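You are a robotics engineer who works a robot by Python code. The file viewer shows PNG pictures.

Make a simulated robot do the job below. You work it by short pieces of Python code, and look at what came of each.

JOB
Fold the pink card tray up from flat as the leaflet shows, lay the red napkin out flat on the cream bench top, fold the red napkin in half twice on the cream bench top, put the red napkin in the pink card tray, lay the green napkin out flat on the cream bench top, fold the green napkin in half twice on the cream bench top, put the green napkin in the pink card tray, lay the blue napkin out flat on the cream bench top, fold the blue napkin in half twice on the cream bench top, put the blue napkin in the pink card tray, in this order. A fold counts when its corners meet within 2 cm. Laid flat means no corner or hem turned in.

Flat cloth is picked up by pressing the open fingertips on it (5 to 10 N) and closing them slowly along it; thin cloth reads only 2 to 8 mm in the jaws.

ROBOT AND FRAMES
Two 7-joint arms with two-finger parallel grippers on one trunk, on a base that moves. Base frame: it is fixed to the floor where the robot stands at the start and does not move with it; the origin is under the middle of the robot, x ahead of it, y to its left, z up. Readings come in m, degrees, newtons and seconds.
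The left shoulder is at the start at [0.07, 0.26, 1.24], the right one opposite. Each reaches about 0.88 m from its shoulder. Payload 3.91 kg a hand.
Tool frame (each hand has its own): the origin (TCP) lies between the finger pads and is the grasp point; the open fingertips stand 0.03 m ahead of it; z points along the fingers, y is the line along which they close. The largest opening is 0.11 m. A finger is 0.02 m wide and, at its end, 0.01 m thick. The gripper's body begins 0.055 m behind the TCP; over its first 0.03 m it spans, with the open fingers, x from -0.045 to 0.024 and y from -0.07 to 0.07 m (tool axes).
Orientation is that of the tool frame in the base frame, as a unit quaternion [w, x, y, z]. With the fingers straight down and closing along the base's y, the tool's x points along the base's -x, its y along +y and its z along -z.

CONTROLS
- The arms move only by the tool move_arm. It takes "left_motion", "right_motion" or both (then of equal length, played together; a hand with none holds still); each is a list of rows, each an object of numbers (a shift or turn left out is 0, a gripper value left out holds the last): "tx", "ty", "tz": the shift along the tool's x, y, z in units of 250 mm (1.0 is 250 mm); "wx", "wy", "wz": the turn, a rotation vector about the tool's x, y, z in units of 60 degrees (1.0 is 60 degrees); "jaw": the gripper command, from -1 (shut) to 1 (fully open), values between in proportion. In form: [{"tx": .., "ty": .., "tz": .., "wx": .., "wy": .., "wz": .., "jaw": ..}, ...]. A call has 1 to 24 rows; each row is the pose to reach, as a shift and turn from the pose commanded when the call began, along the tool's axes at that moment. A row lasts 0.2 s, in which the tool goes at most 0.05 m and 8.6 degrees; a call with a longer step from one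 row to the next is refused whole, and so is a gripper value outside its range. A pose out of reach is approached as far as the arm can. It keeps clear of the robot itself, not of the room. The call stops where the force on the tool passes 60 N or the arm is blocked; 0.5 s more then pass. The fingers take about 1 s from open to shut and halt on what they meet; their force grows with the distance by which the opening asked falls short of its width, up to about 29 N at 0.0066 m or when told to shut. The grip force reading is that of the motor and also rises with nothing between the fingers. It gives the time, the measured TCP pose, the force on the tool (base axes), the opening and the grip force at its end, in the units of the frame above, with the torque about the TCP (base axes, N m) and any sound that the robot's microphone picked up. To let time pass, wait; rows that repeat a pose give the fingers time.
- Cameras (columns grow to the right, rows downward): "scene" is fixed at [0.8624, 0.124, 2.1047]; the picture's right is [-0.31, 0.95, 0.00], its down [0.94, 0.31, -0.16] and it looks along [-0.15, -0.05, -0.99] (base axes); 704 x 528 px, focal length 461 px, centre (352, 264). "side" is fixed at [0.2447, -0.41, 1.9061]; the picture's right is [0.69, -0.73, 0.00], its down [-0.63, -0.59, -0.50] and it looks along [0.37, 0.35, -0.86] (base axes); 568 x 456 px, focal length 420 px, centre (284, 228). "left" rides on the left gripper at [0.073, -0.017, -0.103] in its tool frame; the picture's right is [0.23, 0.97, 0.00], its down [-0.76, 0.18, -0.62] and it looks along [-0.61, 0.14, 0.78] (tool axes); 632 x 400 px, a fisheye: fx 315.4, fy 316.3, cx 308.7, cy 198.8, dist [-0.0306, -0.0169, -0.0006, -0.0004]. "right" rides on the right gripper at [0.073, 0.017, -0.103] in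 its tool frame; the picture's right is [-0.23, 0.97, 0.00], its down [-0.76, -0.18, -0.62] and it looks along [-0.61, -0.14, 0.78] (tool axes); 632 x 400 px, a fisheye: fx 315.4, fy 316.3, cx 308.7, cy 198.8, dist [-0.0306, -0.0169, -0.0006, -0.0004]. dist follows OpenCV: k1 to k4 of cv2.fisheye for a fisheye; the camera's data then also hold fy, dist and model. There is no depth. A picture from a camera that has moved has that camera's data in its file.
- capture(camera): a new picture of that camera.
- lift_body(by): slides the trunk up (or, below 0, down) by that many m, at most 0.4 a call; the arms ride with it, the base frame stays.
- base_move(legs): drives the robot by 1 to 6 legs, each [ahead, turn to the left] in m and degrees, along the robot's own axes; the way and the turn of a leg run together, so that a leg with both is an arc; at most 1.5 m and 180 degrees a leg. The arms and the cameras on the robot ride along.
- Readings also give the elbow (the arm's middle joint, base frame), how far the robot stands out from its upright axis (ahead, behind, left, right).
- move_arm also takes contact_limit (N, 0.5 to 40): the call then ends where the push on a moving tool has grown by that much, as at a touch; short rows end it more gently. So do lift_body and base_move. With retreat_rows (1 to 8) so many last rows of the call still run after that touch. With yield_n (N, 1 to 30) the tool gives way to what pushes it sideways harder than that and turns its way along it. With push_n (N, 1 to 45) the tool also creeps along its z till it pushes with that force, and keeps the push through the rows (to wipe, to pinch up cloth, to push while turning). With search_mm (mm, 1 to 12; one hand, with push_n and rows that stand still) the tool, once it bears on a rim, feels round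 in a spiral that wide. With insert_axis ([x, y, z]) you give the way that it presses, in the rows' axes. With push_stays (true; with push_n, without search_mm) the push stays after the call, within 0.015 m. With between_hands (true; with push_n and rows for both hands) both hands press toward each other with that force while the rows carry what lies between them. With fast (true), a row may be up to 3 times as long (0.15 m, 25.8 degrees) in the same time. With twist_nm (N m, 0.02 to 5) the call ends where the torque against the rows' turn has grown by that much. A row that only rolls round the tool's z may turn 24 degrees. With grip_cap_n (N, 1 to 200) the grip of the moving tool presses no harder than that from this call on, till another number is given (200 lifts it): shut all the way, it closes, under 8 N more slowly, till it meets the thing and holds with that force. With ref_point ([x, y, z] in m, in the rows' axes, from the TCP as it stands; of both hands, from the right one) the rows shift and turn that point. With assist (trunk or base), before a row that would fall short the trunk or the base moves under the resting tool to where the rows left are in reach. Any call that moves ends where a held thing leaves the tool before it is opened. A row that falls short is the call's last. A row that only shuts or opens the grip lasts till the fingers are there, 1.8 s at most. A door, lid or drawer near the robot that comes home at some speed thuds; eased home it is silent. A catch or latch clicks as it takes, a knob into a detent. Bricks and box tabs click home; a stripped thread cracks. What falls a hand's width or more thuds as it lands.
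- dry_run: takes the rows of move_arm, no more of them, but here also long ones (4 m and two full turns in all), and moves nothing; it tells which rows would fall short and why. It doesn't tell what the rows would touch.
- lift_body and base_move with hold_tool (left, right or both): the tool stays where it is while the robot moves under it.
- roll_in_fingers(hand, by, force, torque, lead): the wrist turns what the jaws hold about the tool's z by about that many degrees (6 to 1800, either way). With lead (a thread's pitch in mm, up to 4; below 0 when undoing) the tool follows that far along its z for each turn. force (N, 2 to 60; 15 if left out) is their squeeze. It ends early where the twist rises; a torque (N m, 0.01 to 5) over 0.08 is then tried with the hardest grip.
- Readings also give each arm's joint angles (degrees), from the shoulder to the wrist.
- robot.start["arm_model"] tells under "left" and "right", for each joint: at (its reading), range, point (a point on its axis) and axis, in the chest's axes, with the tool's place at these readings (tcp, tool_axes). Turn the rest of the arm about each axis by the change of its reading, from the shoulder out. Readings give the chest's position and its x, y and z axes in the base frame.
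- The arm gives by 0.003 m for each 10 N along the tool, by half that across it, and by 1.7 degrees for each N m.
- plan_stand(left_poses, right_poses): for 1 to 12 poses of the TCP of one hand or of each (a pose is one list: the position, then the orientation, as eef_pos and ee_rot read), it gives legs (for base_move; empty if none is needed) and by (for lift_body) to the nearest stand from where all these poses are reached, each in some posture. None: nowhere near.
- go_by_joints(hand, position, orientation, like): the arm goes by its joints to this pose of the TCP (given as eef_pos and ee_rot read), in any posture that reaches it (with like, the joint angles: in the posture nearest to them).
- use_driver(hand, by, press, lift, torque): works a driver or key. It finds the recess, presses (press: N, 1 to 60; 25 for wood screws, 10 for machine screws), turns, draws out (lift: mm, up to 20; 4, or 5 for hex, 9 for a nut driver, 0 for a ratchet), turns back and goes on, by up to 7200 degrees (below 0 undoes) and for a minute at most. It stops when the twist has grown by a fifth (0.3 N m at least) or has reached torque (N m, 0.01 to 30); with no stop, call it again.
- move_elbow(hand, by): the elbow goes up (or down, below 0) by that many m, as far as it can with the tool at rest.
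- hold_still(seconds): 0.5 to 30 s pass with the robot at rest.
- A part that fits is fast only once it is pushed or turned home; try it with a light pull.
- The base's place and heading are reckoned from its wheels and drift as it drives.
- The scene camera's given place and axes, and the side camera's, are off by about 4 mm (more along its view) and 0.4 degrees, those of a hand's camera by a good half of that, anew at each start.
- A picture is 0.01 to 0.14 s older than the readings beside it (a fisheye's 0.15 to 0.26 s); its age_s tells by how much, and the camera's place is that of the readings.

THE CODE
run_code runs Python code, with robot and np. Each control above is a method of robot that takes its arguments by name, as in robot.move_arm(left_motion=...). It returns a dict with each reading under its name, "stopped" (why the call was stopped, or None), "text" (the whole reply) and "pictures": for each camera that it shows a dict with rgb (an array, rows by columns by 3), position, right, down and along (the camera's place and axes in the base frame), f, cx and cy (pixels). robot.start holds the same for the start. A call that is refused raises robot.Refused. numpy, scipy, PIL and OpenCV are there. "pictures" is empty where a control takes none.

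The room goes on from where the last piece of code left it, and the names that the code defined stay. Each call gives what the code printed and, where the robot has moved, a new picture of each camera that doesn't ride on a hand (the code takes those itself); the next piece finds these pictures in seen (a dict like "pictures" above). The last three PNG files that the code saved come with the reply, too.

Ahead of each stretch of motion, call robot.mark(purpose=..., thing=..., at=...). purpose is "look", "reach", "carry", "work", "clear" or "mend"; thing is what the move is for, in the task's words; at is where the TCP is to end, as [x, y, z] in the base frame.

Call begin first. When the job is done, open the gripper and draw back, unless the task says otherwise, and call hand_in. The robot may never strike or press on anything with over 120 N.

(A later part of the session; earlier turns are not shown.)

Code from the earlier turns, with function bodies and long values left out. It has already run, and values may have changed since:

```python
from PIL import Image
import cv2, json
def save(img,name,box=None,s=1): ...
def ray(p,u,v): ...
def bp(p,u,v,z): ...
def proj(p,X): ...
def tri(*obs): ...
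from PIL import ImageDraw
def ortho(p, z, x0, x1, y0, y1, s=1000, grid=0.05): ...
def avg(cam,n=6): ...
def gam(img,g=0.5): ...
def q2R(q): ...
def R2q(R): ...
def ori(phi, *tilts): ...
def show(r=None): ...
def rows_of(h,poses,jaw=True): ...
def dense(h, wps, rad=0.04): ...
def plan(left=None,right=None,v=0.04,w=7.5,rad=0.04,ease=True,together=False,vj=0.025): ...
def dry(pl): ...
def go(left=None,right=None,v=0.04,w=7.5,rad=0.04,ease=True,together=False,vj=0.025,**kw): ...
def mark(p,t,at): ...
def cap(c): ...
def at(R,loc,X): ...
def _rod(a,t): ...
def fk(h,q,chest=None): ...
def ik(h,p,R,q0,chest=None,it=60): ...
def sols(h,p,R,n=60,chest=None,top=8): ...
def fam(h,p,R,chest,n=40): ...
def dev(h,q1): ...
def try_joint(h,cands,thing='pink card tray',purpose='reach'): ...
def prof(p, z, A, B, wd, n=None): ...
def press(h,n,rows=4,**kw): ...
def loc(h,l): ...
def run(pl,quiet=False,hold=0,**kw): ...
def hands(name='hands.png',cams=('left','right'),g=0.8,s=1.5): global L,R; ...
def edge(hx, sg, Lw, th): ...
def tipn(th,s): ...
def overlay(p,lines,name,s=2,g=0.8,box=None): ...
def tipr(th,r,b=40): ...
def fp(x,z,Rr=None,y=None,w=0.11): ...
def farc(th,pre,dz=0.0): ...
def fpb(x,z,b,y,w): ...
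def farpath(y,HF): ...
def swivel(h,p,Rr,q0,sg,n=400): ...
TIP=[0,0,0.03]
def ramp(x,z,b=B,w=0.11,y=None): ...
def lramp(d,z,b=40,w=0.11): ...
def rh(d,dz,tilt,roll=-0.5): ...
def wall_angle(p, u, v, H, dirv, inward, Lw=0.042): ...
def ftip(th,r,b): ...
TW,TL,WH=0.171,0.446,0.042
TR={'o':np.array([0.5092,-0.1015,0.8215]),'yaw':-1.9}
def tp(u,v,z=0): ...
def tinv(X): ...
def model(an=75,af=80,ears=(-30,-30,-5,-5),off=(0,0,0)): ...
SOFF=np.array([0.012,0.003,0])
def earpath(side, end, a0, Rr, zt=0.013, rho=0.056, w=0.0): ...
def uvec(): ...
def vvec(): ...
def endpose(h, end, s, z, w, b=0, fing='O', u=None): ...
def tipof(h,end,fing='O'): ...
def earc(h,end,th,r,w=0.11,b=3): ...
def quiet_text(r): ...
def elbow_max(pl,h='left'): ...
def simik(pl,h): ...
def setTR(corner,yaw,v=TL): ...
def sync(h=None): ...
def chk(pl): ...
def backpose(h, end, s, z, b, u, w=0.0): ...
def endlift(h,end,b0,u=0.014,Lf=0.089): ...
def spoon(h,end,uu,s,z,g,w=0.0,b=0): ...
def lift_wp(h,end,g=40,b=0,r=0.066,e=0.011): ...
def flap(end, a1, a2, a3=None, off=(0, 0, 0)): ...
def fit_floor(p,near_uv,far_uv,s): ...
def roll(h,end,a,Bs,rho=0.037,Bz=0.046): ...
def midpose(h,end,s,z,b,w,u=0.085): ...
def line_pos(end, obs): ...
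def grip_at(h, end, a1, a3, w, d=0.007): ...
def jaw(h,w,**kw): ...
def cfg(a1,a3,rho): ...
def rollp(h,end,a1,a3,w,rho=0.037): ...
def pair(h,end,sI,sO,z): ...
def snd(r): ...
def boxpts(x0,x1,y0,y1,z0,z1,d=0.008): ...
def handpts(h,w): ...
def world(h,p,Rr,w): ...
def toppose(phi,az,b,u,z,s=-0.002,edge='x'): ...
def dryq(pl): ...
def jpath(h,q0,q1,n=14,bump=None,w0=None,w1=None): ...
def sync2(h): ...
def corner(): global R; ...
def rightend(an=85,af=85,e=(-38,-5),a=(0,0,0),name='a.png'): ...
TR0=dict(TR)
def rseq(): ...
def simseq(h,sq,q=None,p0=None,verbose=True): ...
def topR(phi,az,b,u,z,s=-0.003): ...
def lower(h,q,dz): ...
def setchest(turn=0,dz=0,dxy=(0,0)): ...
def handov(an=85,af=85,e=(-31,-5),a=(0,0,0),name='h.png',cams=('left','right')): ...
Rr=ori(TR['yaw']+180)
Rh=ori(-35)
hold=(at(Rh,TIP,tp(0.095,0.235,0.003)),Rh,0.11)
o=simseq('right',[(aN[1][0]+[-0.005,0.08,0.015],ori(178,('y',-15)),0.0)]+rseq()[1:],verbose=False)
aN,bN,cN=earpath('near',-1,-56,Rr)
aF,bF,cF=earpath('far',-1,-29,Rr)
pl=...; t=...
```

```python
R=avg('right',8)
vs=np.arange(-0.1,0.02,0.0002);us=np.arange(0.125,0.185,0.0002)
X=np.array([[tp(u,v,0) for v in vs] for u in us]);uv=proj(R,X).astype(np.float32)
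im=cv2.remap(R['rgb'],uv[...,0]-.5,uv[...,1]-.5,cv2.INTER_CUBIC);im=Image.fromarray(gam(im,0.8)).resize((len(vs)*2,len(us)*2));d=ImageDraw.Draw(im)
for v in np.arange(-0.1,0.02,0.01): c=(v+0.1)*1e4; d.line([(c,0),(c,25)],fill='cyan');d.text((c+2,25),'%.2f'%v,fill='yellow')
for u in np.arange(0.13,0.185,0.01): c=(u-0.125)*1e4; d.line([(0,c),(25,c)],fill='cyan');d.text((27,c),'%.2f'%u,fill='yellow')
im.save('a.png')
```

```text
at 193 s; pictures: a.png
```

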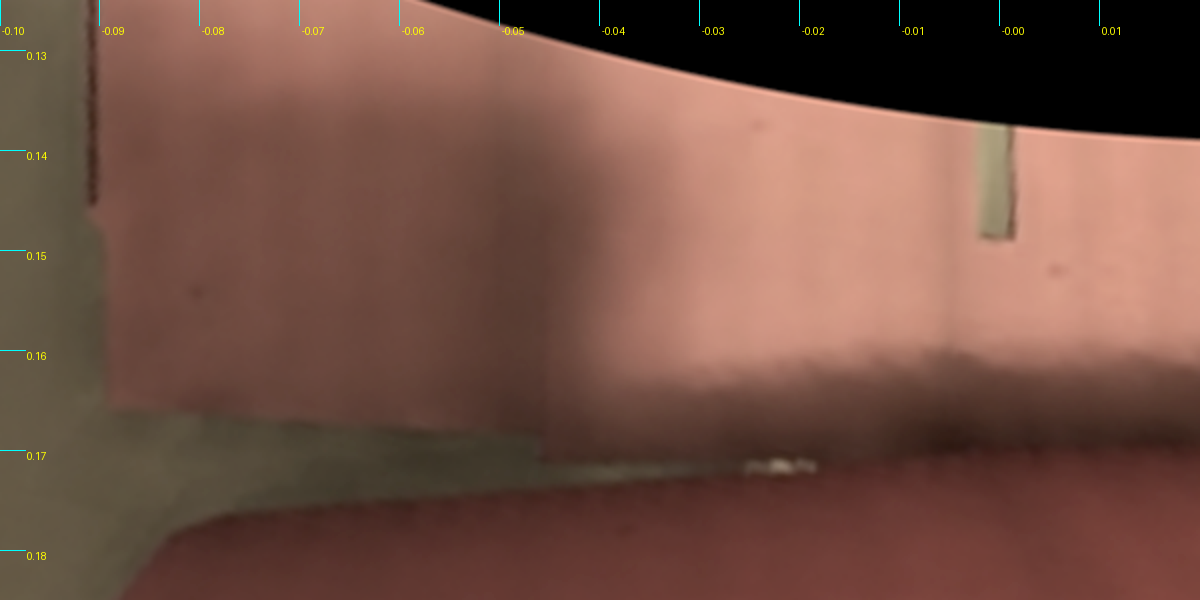

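```python
TR['o']=TR['o']-0.004*vvec()-0.001*uvec()
aF,bF,cF=earpath('far',-1,-29,Rr)
pl=plan(right=bF,v=0.028,rad=0.01); t=dryq(pl);print(t)
if 'every row' in t:
    mark('work','pink card tray',bF[-1][0]); r=run(pl,hold=1)
    hv=backpose('right',-1,0.102,0.012,30,0.011)
    pl=plan(right=cF+[backpose('right',-1,0.07,0.06,18,0.05),hv],v=0.035,rad=0.02); t=dryq(pl);print(t,[tinv(x[0]+x[1].apply(TIP)).round(3).tolist() for x in pl['right']])
    if 'every row' in t and not r['stopped']:
        mark('reach','pink card tray',hv[0]); run(pl)
    R=avg('right',4);handov(90,88,(80,80),cams=('right',))
```

```text
every row is in reach
t 195.4 stopped None {}
left [ 0.5415 -0.0687  0.8514] z [ 0.002 -0.001 -1.   ] phi -35.2 F [0.7, 3.4, 19.6] w 0.1095 g 0.1 
    q [68.4, 4.5, -115.7, 96.3, -65.0, -24.4, 4.9] el [0.7117, 0.0635, 1.2119]
right [ 0.5716 -0.2621  0.8645] z [-0.002 -0.002 -1.   ] phi 174.8 F [-0.4, -0.1, -0.1] w 0.0 g 22.3 
    q [69.8, 6.3, -105.8, 69.3, -66.3, -12.5, 119.6] el [0.3812, -0.3599, 1.2278]
every row is in reach [[0.136, 0.044, 0.026], [0.128, 0.032, 0.054], [0.113, 0.01, 0.064], [0.096, -0.014, 0.062], [0.079, -0.038, 0.06], [0.062, -0.062, 0.058], [0.044, -0.083, 0.049], [0.028, -0.096, 0.029], [0.017, -0.105, 0.015], [0.011, -0.11, 0.007]]
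t 198.0 stopped None {}
left [ 0.5415 -0.0688  0.8514] z [ 0.002 -0.001 -1.   ] phi -35.2 F [2.1, 3.2, 20.1] w 0.1095 g 0.1 
    q [68.7, 4.5, -115.5, 96.8, -65.3, -24.2, 5.3] el [0.7141, 0.0641, 1.2129]
right [ 0.424  -0.4261  0.8538] z [ 0.047  0.5   -0.865] phi 174.9 F [-0.1, 0.5, -0.8] w 0.0 g 22.2 
    q [67.1, 33.0, -106.2, 57.4, -59.5, 28.5, 82.1] el [0.2386, -0.455, 1.2279]
at 198 s; pictures: scene, side, h.png
```

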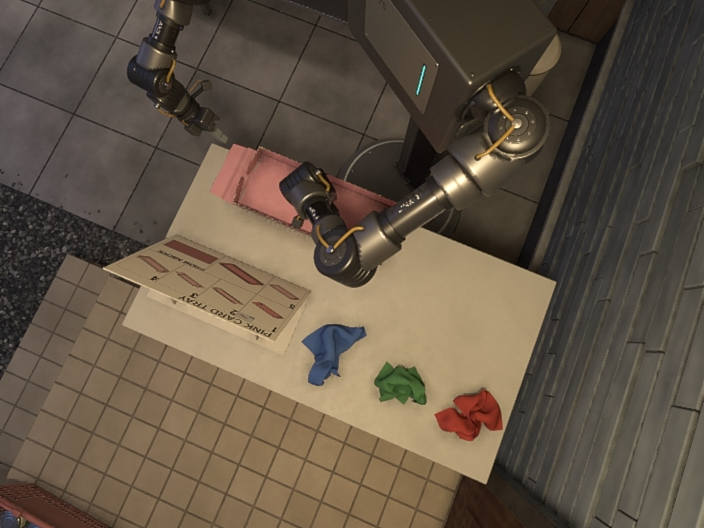

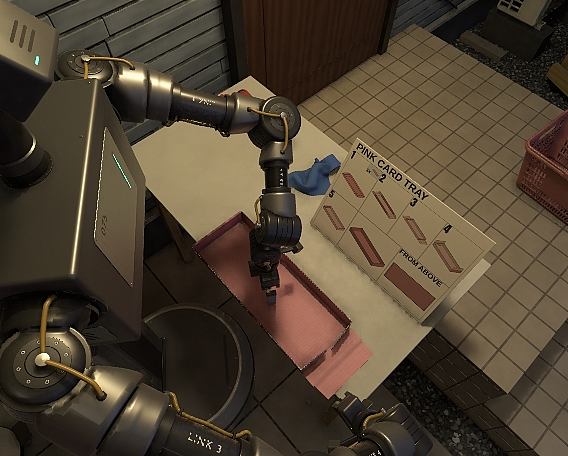

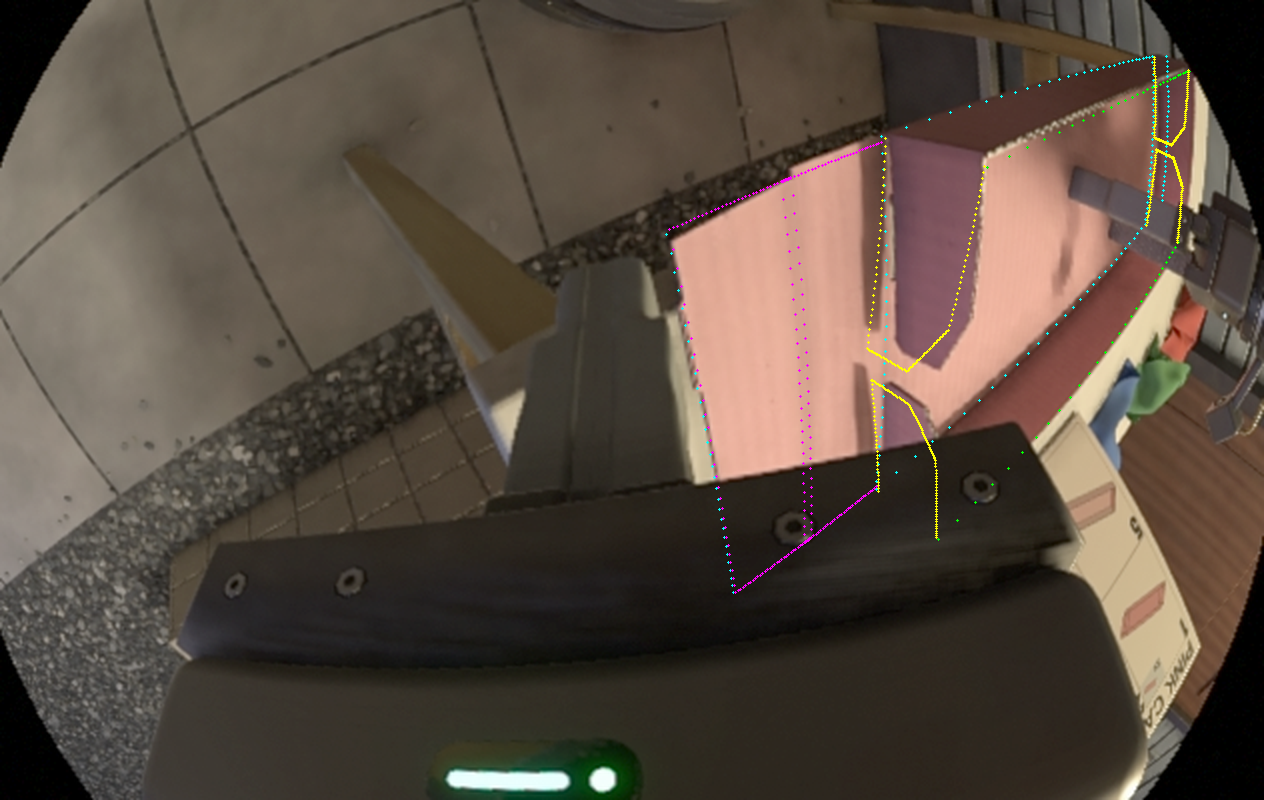

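```python
save(gam(R['rgb'],0.7),'a.png',(220,100,380,200),7)
print(tinv(bp(R,673/2,240/2,0.8215)),tinv(bp(R,672/2,314/2,0.8200)),tinv(bp(R,790/2,172/2,0.8215)),tinv(bp(R,887/2,136/2,0.8215)),tinv(bp(R,492/2,392/2,0.8200)))
```

```text
[ 0.0052 -0.0876  0.    ] [ 0.0269 -0.0917 -0.0015] [ 0.0001 -0.0441  0.    ] [0.0004 0.0033 0.    ] [ 0.0222 -0.1457 -0.0015]
at 198 s; pictures: a.png
```

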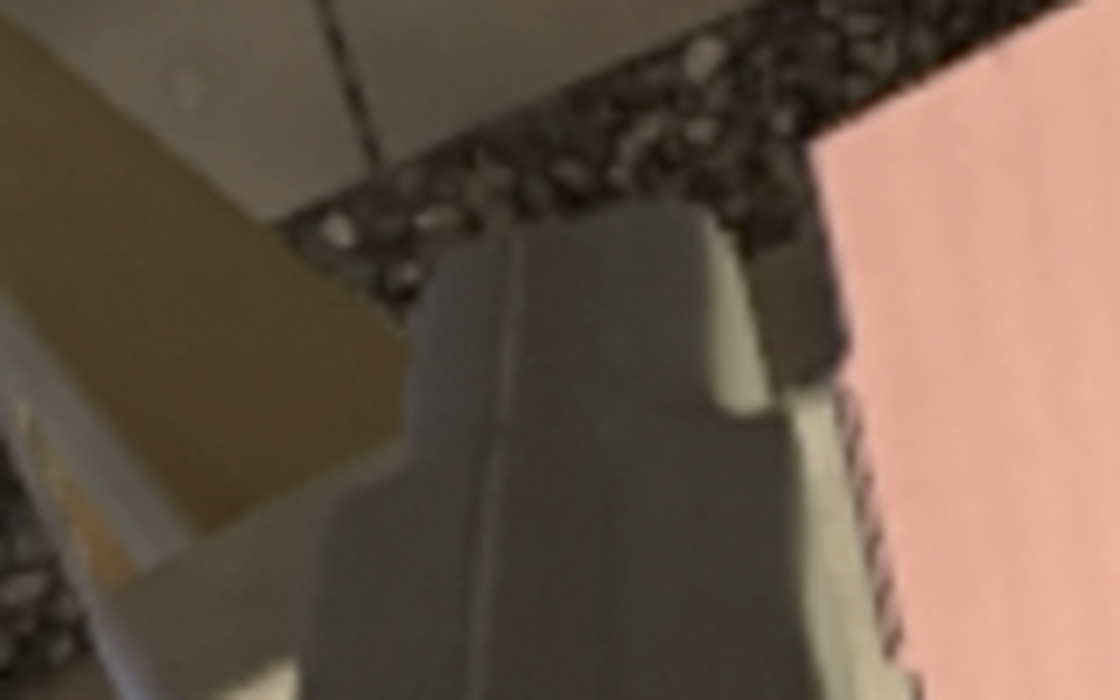

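```python
TR['o']=TR['o']-0.002*vvec()
def endlift2(h,end,u=0.008,Lf=0.0855):
    out=[]
    for th,b in [(0,30),(12,30),(25,30),(40,26),(55,20),(70,14),(86,8)]:
        t=np.radians(th);E=np.array([Lf*np.cos(t)+0.002*np.sin(t),Lf*np.sin(t)-0.002*np.cos(t)])-0.014*np.array([np.sin(np.radians(b)),np.cos(np.radians(b))])
        out.append(backpose(h,end,E[0],E[1],b,u+max(0,th-25)*0.0003))
    return out
e=endlift2('right',-1)
pl=plan(right=[backpose('right',-1,0.091,-0.011,30,0.008)]+e,v=0.018,w=5,rad=0.006); t=dryq(pl);print(t,len(pl['right']),simik(pl,'right')[1])
if 'every row' in t:
    mark('work','pink card tray',e[-1][0]); r=run(pl)
    R=avg('right',4);handov(90,88,(90,90),(86,86,86),cams=('right',))
```

```text
every row is in reach 12 [  73.   32. -101.   99.  -68.  -10.  121.]
t 200.8 stopped None {}
left [ 0.5415 -0.0688  0.8514] z [ 0.002 -0.001 -1.   ] phi -35.2 F [1.5, 2.5, 19.7] w 0.1095 g 0.0 
    q [68.3, 4.5, -115.7, 96.2, -64.9, -24.4, 4.8] el [0.7133, 0.0603, 1.2141]
right [ 0.4469 -0.3242  0.9199] z [ 0.016  0.143 -0.99 ] phi 174.9 F [-0.5, -1.1, -1.1] w 0.0 g 22.0 
    q [72.1, 32.9, -100.5, 98.7, -67.5, -10.8, 119.4] el [0.2495, -0.4637, 1.2577]
at 201 s; pictures: scene, side, h.png
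```

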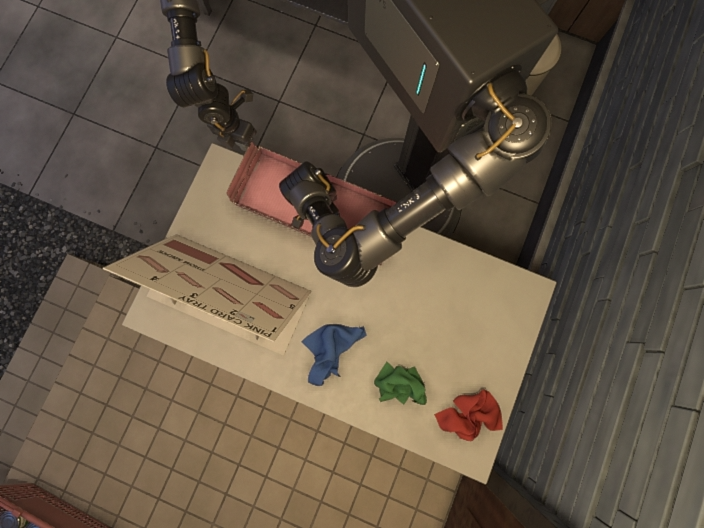

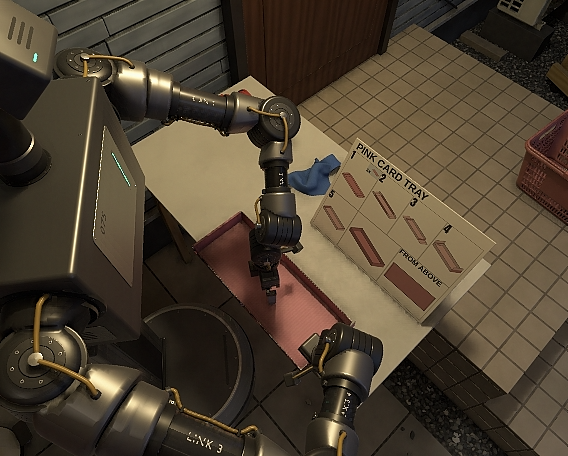

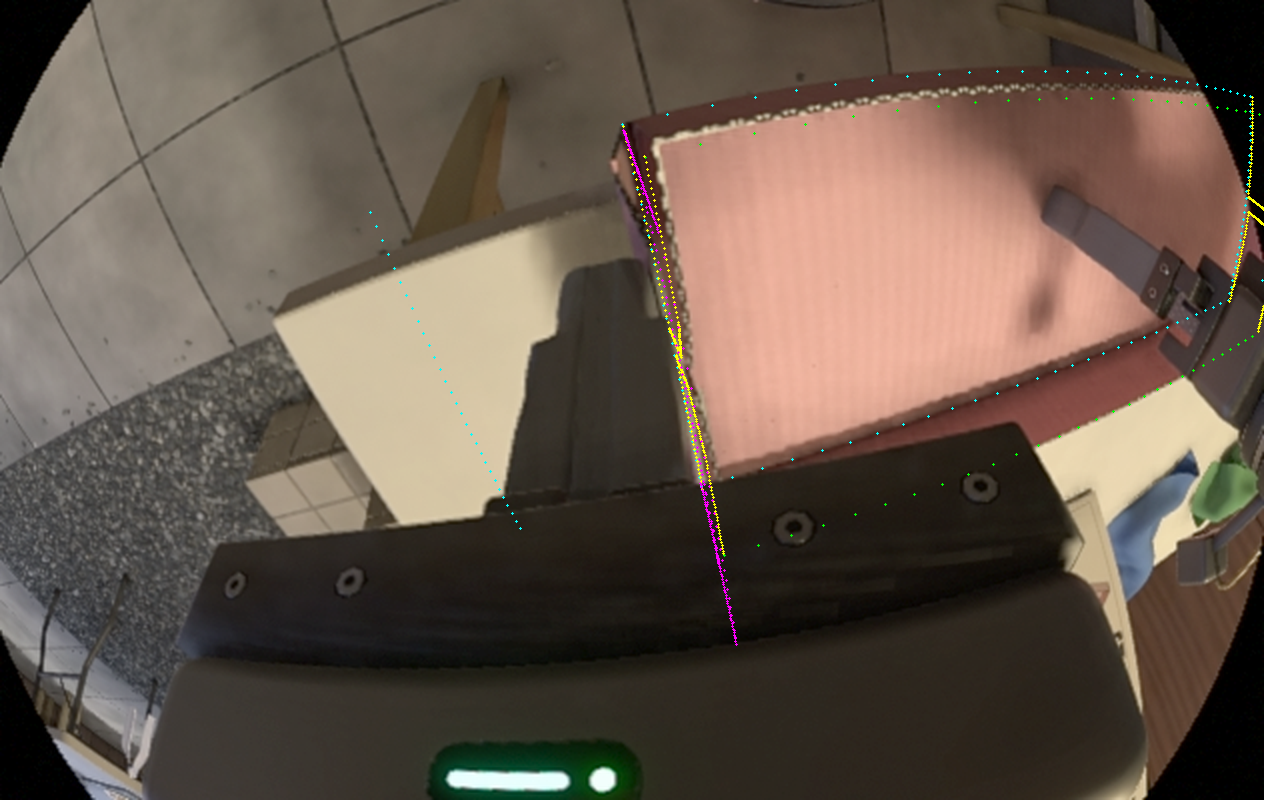

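```python
wp=[backpose('right',-1,0.038,0.068,16,0.03),backpose('right',-1,0.058,0.076,26,0.04,0.005),midpose('right',-1,0.079,0.078,40,0.04,0.075)]
pl=plan(right=wp,v=0.025,w=6,rad=0.012); t=dryq(pl);print(t,len(pl['right']),simik(pl,'right')[1])
if 'every row' in t:
    mark('reach','pink card tray',wp[-1][0]); r=run(pl)
    R=avg('right',4);handov(90,88,(90,90),(42,42,42),cams=('right',))
```

```text
every row is in reach 8 [  73.   23. -109.   44.  -68.   46.   78.]
t 203.1 stopped None {}
left [ 0.5415 -0.0689  0.8514] z [ 0.002 -0.001 -1.   ] phi -35.2 F [0.4, 2.1, 19.8] w 0.1095 g 0.2 
    q [68.3, 4.5, -115.7, 96.2, -64.9, -24.4, 4.7] el [0.7133, 0.0603, 1.2141]
right [ 0.4906 -0.408   0.9223] z [ 0.057  0.638 -0.768] phi 175.1 F [-0.2, -0.6, 0.6] w 0.0404 g 0.1 
    q [72.9, 23.0, -108.5, 44.1, -68.8, 45.4, 77.9] el [0.305, -0.4332, 1.2519]
at 203 s; pictures: scene, side, h.png
```

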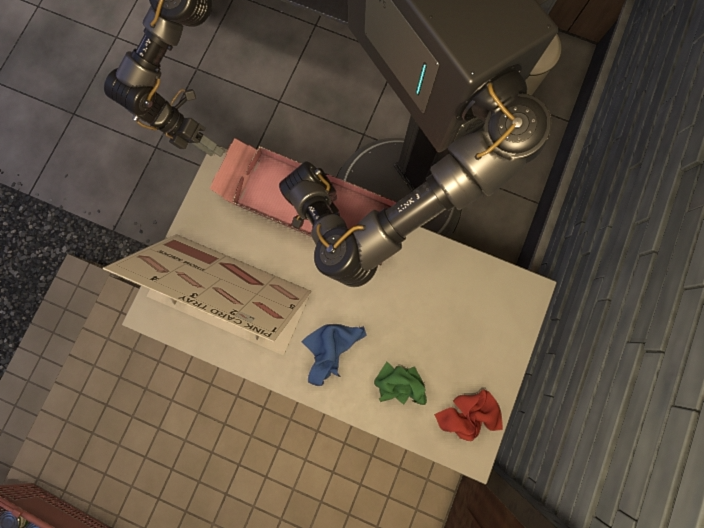

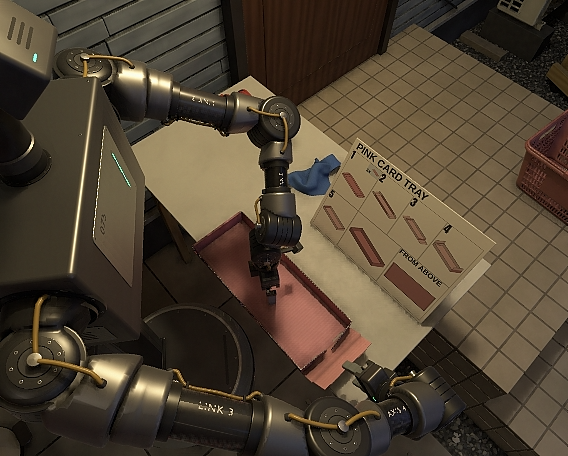

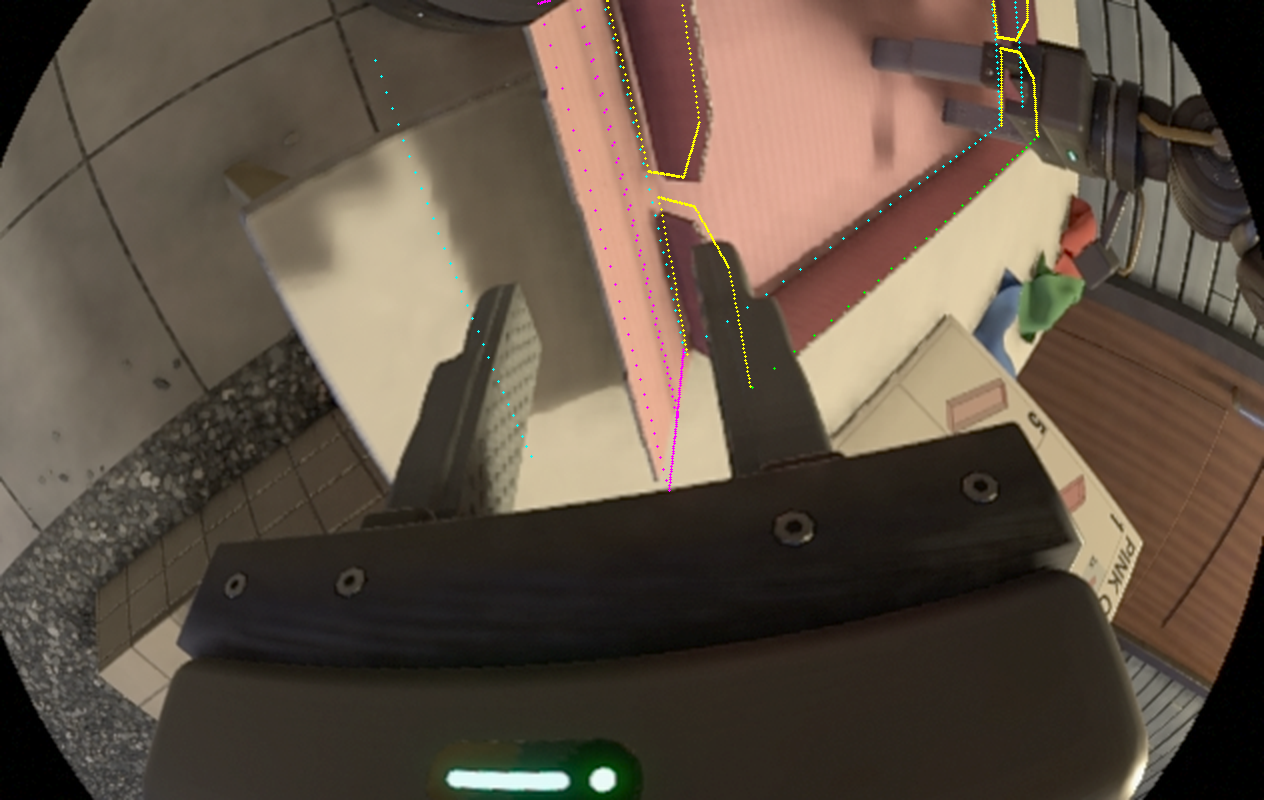

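```python
def grip2(a1,a3,w,d=0.008,u=0.075):
    f=lambda a: np.array([np.cos(np.radians(a)),np.sin(np.radians(a))])
    P_=0.041*f(a1)+0.005*f((a1+a3)/2)+d*f(a3)+[0,-0.001]
    return midpose('right',-1,P_[0],P_[1],90-a3,w,u)
g0=grip2(39,44,0.022)
pl=plan(right=[grip2(39,44,0.035,0.035),g0],v=0.025,w=5,rad=0.01); t=dryq(pl);print(t)
seq=[grip2(a,b,0.0) for a,b in ((33,56),(24,72),(15,92),(10,112))]
o=simseq('right',[g0]+seq+[grip2(45,92,0.0)])
if 'every row' in t and all(x[0] for x in o):
    mark('reach','pink card tray',g0[0]); run(pl,quiet=True); jaw('right',0.0,grip_cap_n=10); show()
    pl=plan(right=seq,v=0.02,w=6,rad=0.01); t=dryq(pl);print(t)
    if 'every row' in t:
        mark('work','pink card tray',seq[-1][0]); run(pl,hold=1)
    R=avg('right',4);handov(90,88,(90,90),(10,61,112),cams=('right',))
```

```text
every row is in reach
   True [ 0.49 -0.37  0.88] [  67.   16. -117.   32.  -63.   58.   77.] [ 0.33 -0.39  1.21]
   True [ 0.49 -0.37  0.88] [ 65.  24. -95.  52. -68.  26.  82.] [ 0.29 -0.43  1.22]
   True [ 0.5  -0.36  0.88] [ 65.  27. -93.  70. -67.   3.  96.] [ 0.27 -0.44  1.22]
   True [ 0.5  -0.35  0.87] [ 67.  23. -98.  80. -70. -20. 112.] [ 0.3  -0.43  1.22]
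   True [ 0.5  -0.34  0.87] [  67.   13. -105.   81.  -81.  -37.  131.] [ 0.35 -0.38  1.21]
   True [ 0.5  -0.34  0.89] [ 68.  23. -96.  84. -74. -20. 116.] [ 0.3  -0.43  1.23]
t 206.3 stopped None {}
left [ 0.5414 -0.0689  0.8514] z [ 0.002 -0.001 -1.   ] phi -35.2 F [1.3, 2.7, 19.3] w 0.1095 g 0.1 
    q [68.5, 4.5, -115.6, 96.6, -65.2, -24.3, 5.2] el [0.7122, 0.0613, 1.216]
right [ 0.4913 -0.3722  0.8753] z [ 0.065  0.721 -0.69 ] phi 174.9 F [-2.5, 0.9, 0.1] w 0.0017 g 9.2 
    q [67.4, 16.3, -116.0, 33.9, -62.5, 57.9, 77.4] el [0.3277, -0.4002, 1.2081]
every row is in reach
t 209.2 stopped None {}
left [ 0.5423 -0.0698  0.8509] z [ 0.002 -0.001 -1.   ] phi -35.2 F [0.1, -2.1, 22.1] w 0.1095 g 0.1 
    q [68.4, 4.4, -115.7, 96.2, -65.0, -24.3, 4.9] el [0.7099, 0.0621, 1.2134]
right [ 0.496  -0.3375  0.8671] z [-0.03  -0.37  -0.928] phi 175.0 F [0.5, 4.7, 0.8] w 0.0018 g 9.7 
    q [72.1, 10.8, -115.5, 83.4, -74.9, -30.6, 134.9] el [0.3616, -0.3828, 1.2386]
at 209 s; pictures: scene, side, h.png
```

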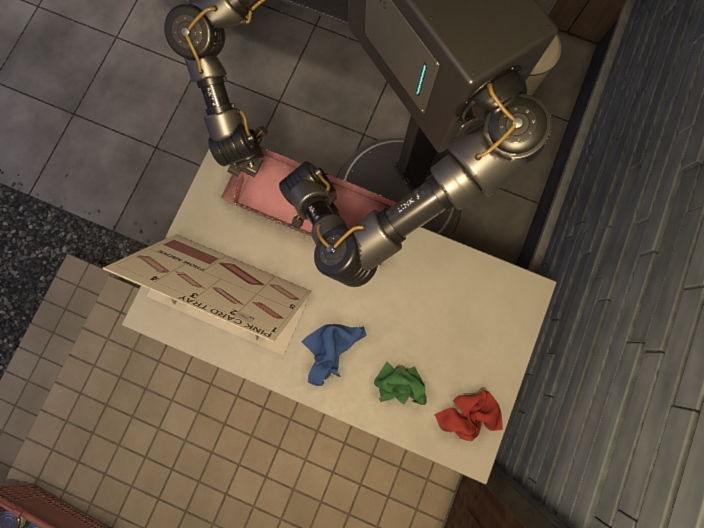

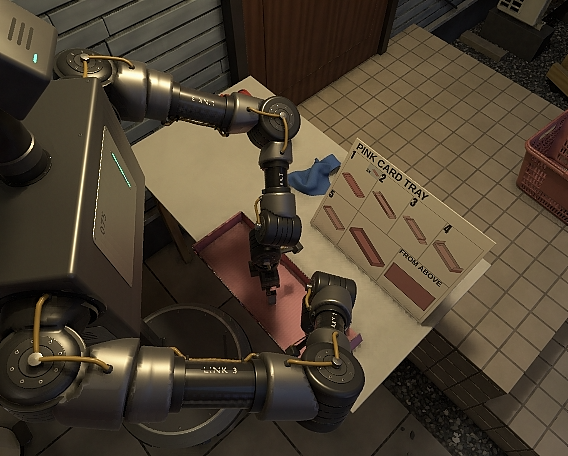

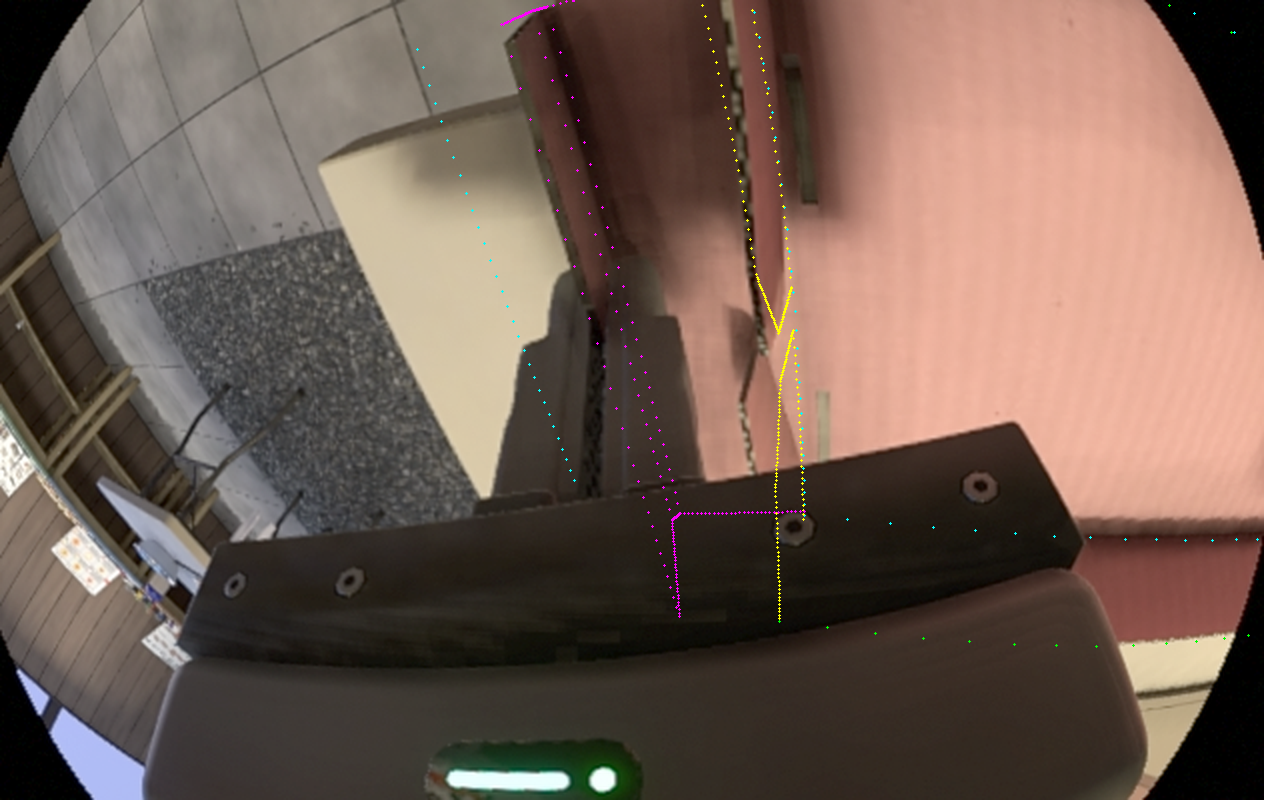

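```python
UU=0.072
def rollp2(a1,a3,w,rho=0.036):
    f=lambda a: np.array([np.cos(np.radians(a)),np.sin(np.radians(a))])
    c=0.041*f(a1)+0.003*f((a1+a3)/2)+[0,-0.001]+rho*f(a3)+0.001*f(a3-90)
    return backpose('right',-1,c[0],c[1],0,UU,w)
TR['o']=TR['o']+0.001*vvec()
g1=grip2(43,90,0.0)
mark('work','pink card tray',g1[0])
run(plan(right=[grip2(25,102,0.0),g1],v=0.02,w=6,rad=0.01),quiet=True);show()
p1=g1[0]
wp=[(p1+[0,0,0.004],None,0.02),(p1+[0,0,0.046],None,0.025),backpose('right',-1,0.042,0.082,0,UU,0.025),backpose('right',-1,0.044,0.064,0,UU,0.025)]
pl=plan(right=wp,v=0.025,w=6,rad=0.008,vj=0.012);t=dryq(pl);print(t)
mark('reach','pink card tray',wp[-1][0]);run(pl,grip_cap_n=200)
R=avg('right',4);handov(90,88,(90,90),(42,66,90),cams=('right',))
```

```text
t 210.7 stopped None {}
left [ 0.5423 -0.0698  0.8509] z [ 0.002 -0.001 -1.   ] phi -35.2 F [-0.3, 0.0, 18.4] w 0.1096 g 0.0 
    q [68.4, 4.5, -115.6, 96.4, -65.0, -24.4, 4.9] el [0.7134, 0.0618, 1.2122]
right [ 0.4955 -0.3411  0.8908] z [-0.    -0.008 -1.   ] phi 175.0 F [-0.5, -2.8, 2.1] w 0.0018 g 9.4 
    q [73.7, 22.7, -107.1, 85.8, -65.8, -13.5, 118.8] el [0.3093, -0.4343, 1.2577]
every row is in reach
t 212.6 stopped None {}
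left [ 0.5423 -0.0698  0.8509] z [ 0.002 -0.001 -1.   ] phi -35.2 F [0.2, 0.4, 18.3] w 0.1096 g 0.1 
    q [68.4, 4.5, -115.7, 96.3, -64.9, -24.4, 4.9] el [0.7122, 0.0591, 1.2138]
right [ 0.4898 -0.3738  0.9149] z [ 0.     0.002 -1.   ] phi 174.8 F [0.4, -0.8, 1.0] w 0.0253 g 0.1 
    q [76.8, 26.4, -106.8, 86.2, -66.5, -10.3, 115.9] el [0.2904, -0.4505, 1.2746]
at 213 s; pictures: scene, side, h.png
```

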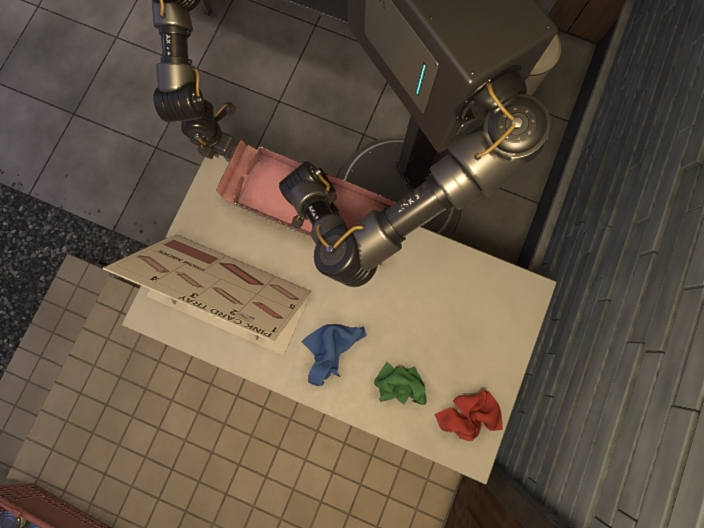

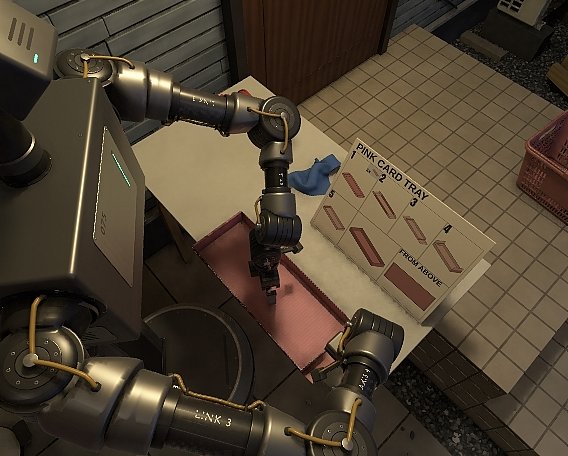

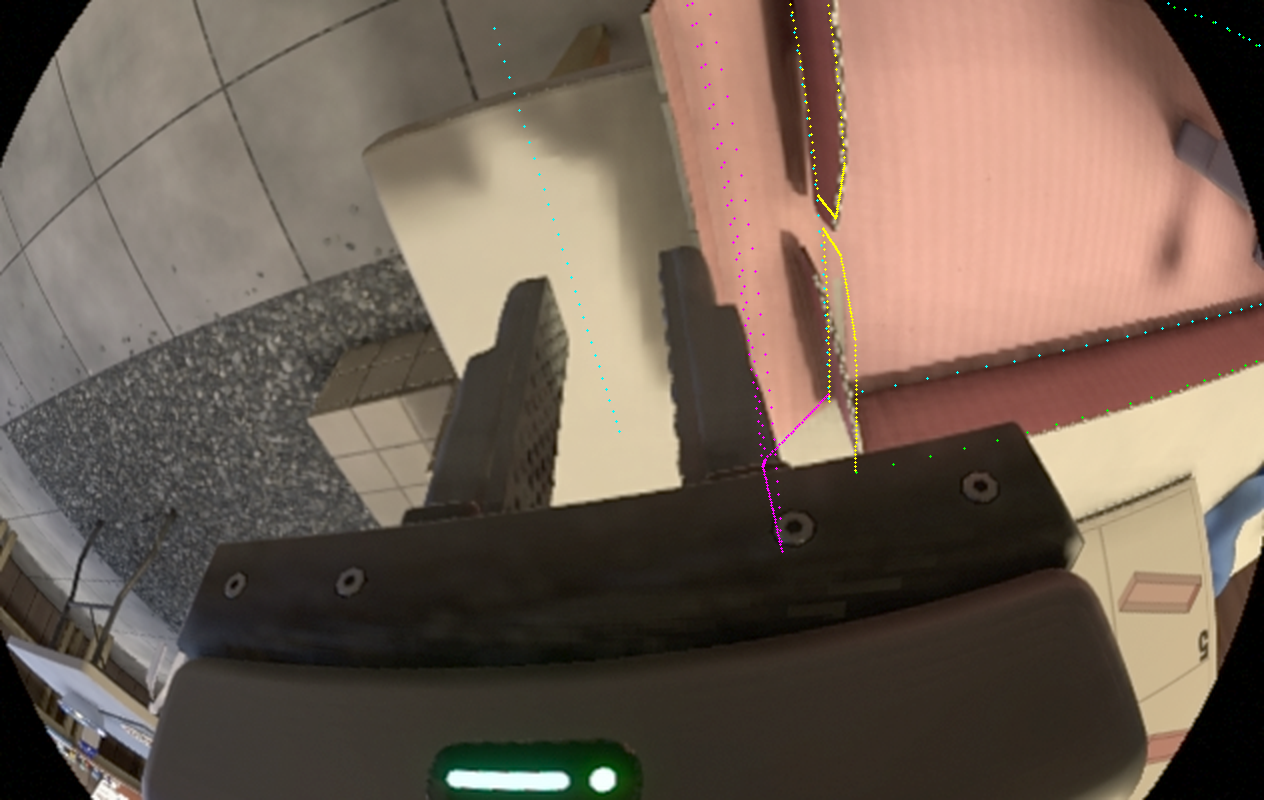

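```python
def flap(end,a1,a2,a3=None,off=(0,0,0)):
    a3=a2 if a3 is None else a3; off=np.array(off); ln=[];pts=[np.array([0.,0.])]
    for l,a in ((0.041,a1),(0.005,a2),(0.039,a3)):
        pts.append(pts[-1]+l*np.array([np.cos(np.radians(a)),np.sin(np.radians(a))]))
    f=lambda u,p: tp(u,(TL if end>0 else 0)+end*p[0],p[1])+off
    for p in pts[1:]: ln.append((f(0.004,p),f(TW-0.004,p),'magenta'))
    for i in range(3):
        for u in (0.004,TW-0.004): ln.append((f(u,pts[i]),f(u,pts[i+1]),'magenta'))
    return ln
S=avg('scene',6);D=avg('side',6)
i0=overlay(R,flap(-1,30,55,80),None,4,0.7,(290,0,450,240))
i1=overlay(S,flap(-1,30,55,80,SOFF),None,10,0.7,(200,125,280,221))
im=Image.new('RGB',(i0.width+i1.width,960));im.paste(i0,(0,0));im.paste(i1,(i0.width,0));im.save('a.png')
```

```text
at 213 s; pictures: a.png
```

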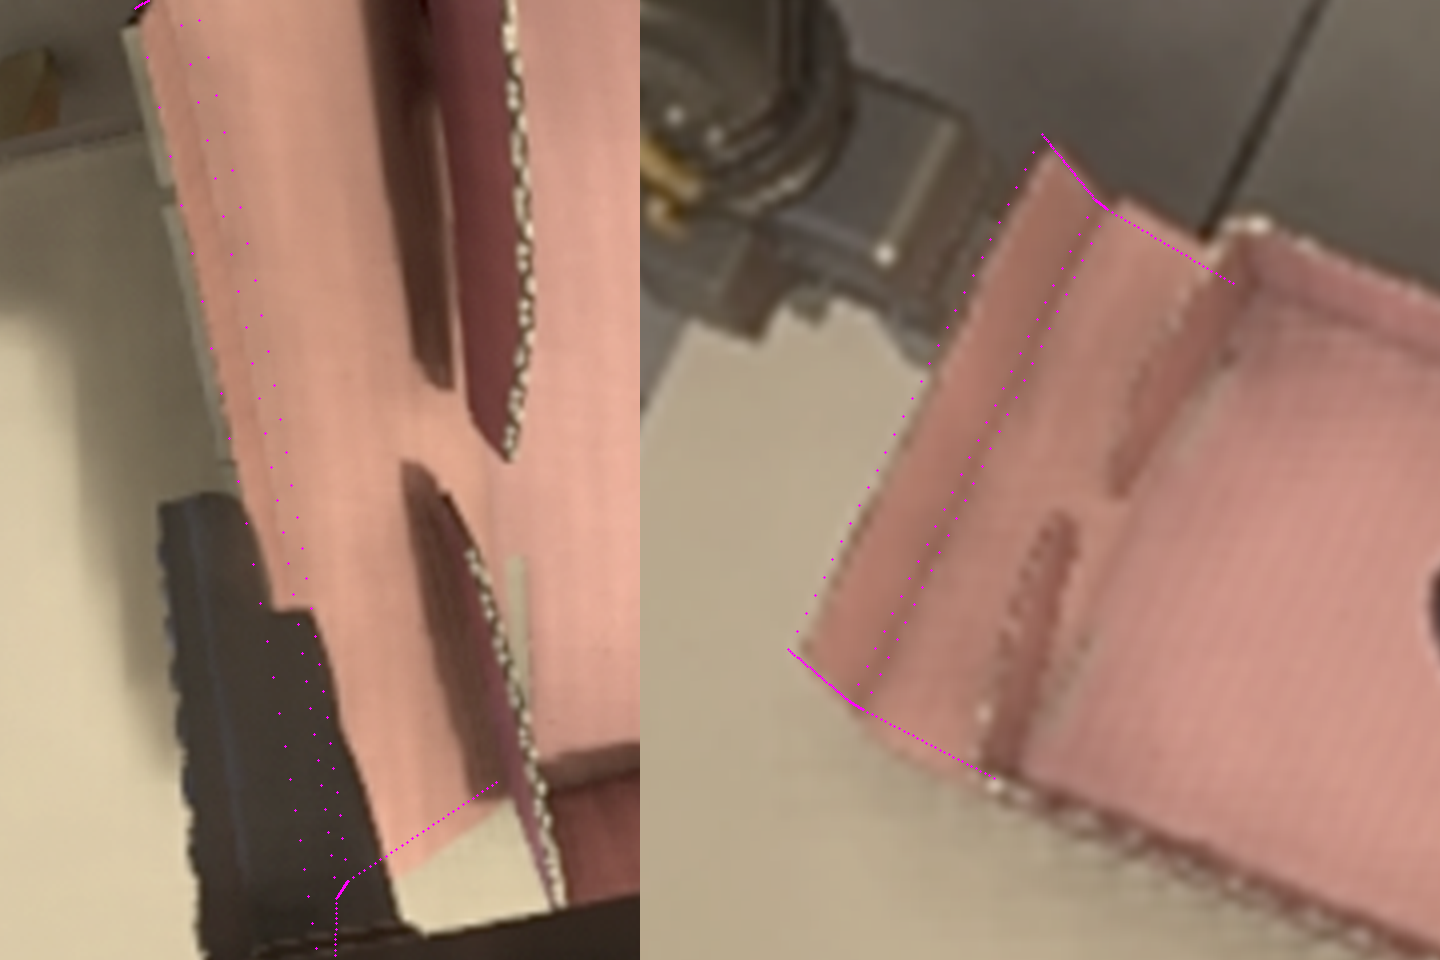

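```python
wp=[backpose('right',-1,0.045,0.077,0,UU,0.025),backpose('right',-1,0.060,0.077,0,UU,0.025),backpose('right',-1,0.058,0.056,0,UU,0.025),
    rollp2(43,89,0.025),rollp2(58,112,0.027),rollp2(68,130,0.03)]
pl=plan(right=wp,v=0.018,w=6,rad=0.008,vj=0.012);t=dryq(pl);print(t)
mark('work','pink card tray',wp[-1][0]);run(pl)
R=avg('right',4);handov(90,88,(90,90),(68,99,130),cams=('right',))
```

```text
every row is in reach
t 215.3 stopped None {}
left [ 0.5423 -0.0698  0.8509] z [ 0.002 -0.001 -1.   ] phi -35.2 F [-0.1, -0.3, 19.0] w 0.1096 g 0.1 
    q [68.4, 4.5, -115.6, 96.4, -65.0, -24.4, 4.9] el [0.7138, 0.064, 1.2145]
right [ 0.4946 -0.3255  0.9188] z [ 0.002  0.006 -1.   ] phi 174.6 F [-0.4, -0.3, 0.4] w 0.0296 g 0.1 
    q [76.4, 23.2, -106.4, 92.0, -68.4, -13.0, 124.6] el [0.3074, -0.4415, 1.2729]
at 215 s; pictures: scene, side, h.png
```

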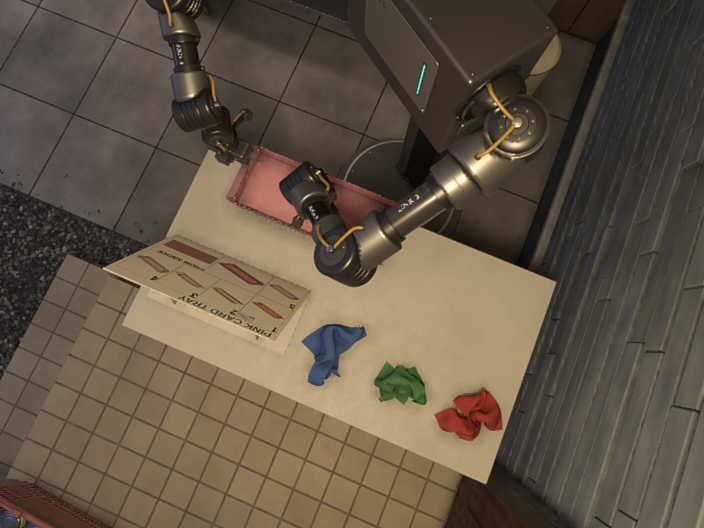

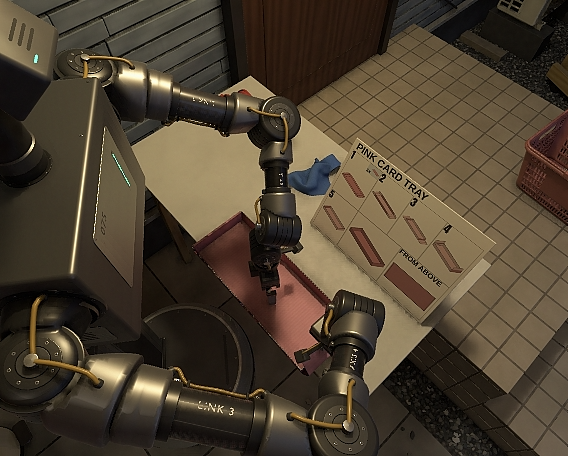

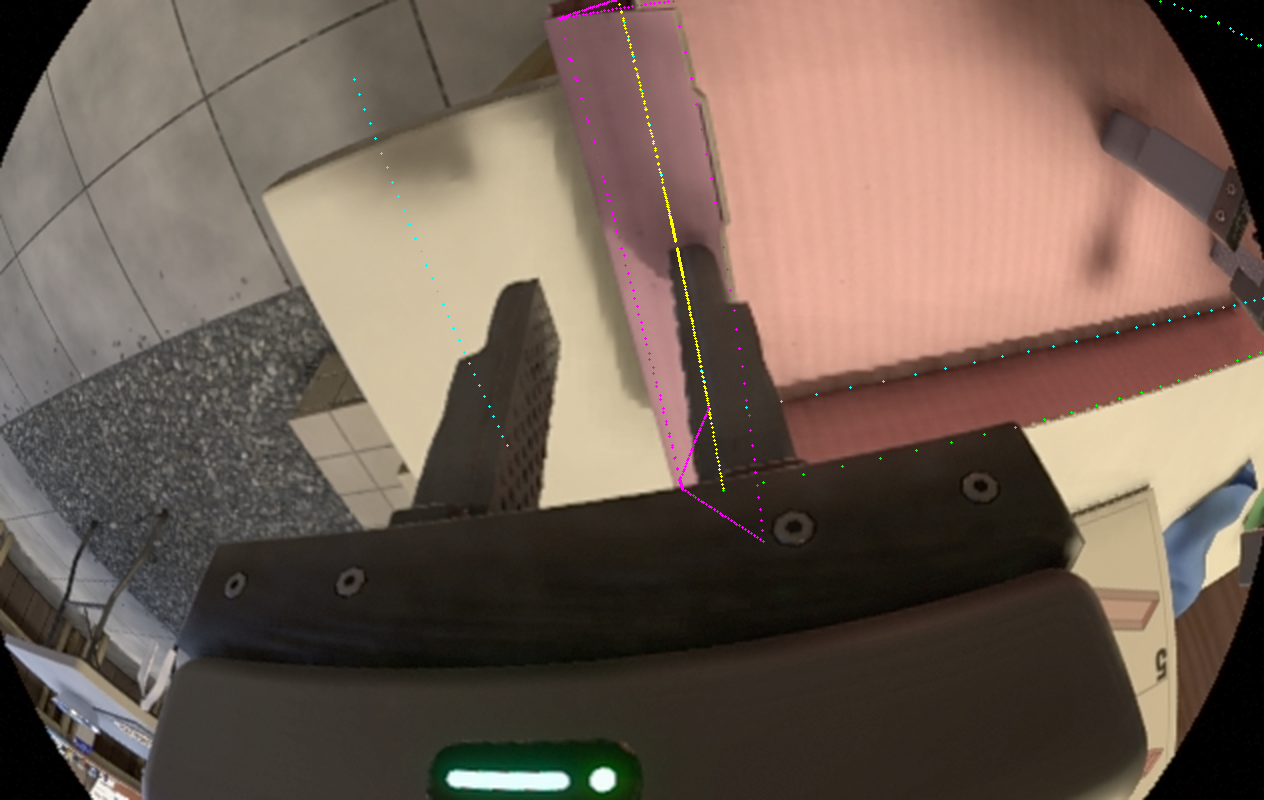

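```python
def pair2(sI,sO,z,b=0): return midpose('right',-1,(sI+sO)/2,z,b,sO-sI,UU)
wp=[rollp2(74,150,0.033),rollp2(78,170,0.036),rollp2(80,178,0.036),pair2(-0.0215,0.010,0.033),pair2(-0.0155,0.008,0.0235)]
pl=plan(right=wp,v=0.012,w=6,rad=0.004,vj=0.006);t=dryq(pl);print(t,len(pl['right']))
mark('work','pink card tray',wp[-1][0]);run(pl)
R=avg('right',4);handov(90,88,(90,90),(85,170,245),cams=('right',))
```

```text
every row is in reach 7
t 216.9 stopped None {}
left [ 0.5422 -0.0696  0.8509] z [ 0.009 -0.005 -1.   ] phi -35.2 F [2.9, -4.8, 19.5] w 0.1096 g 0.2 
    q [68.3, 4.4, -115.7, 95.9, -64.8, -24.5, 4.7] el [0.7115, 0.0606, 1.215]
right [ 0.4968 -0.3037  0.8868] z [ 0.005  0.016 -1.   ] phi 175.0 F [-5.2, 2.4, 34.4] w 0.0254 g 6.8 
    q [72.4, 20.5, -106.8, 88.4, -65.8, -15.0, 123.2] el [0.3159, -0.4269, 1.2485]
at 217 s; pictures: scene, side, h.png
```

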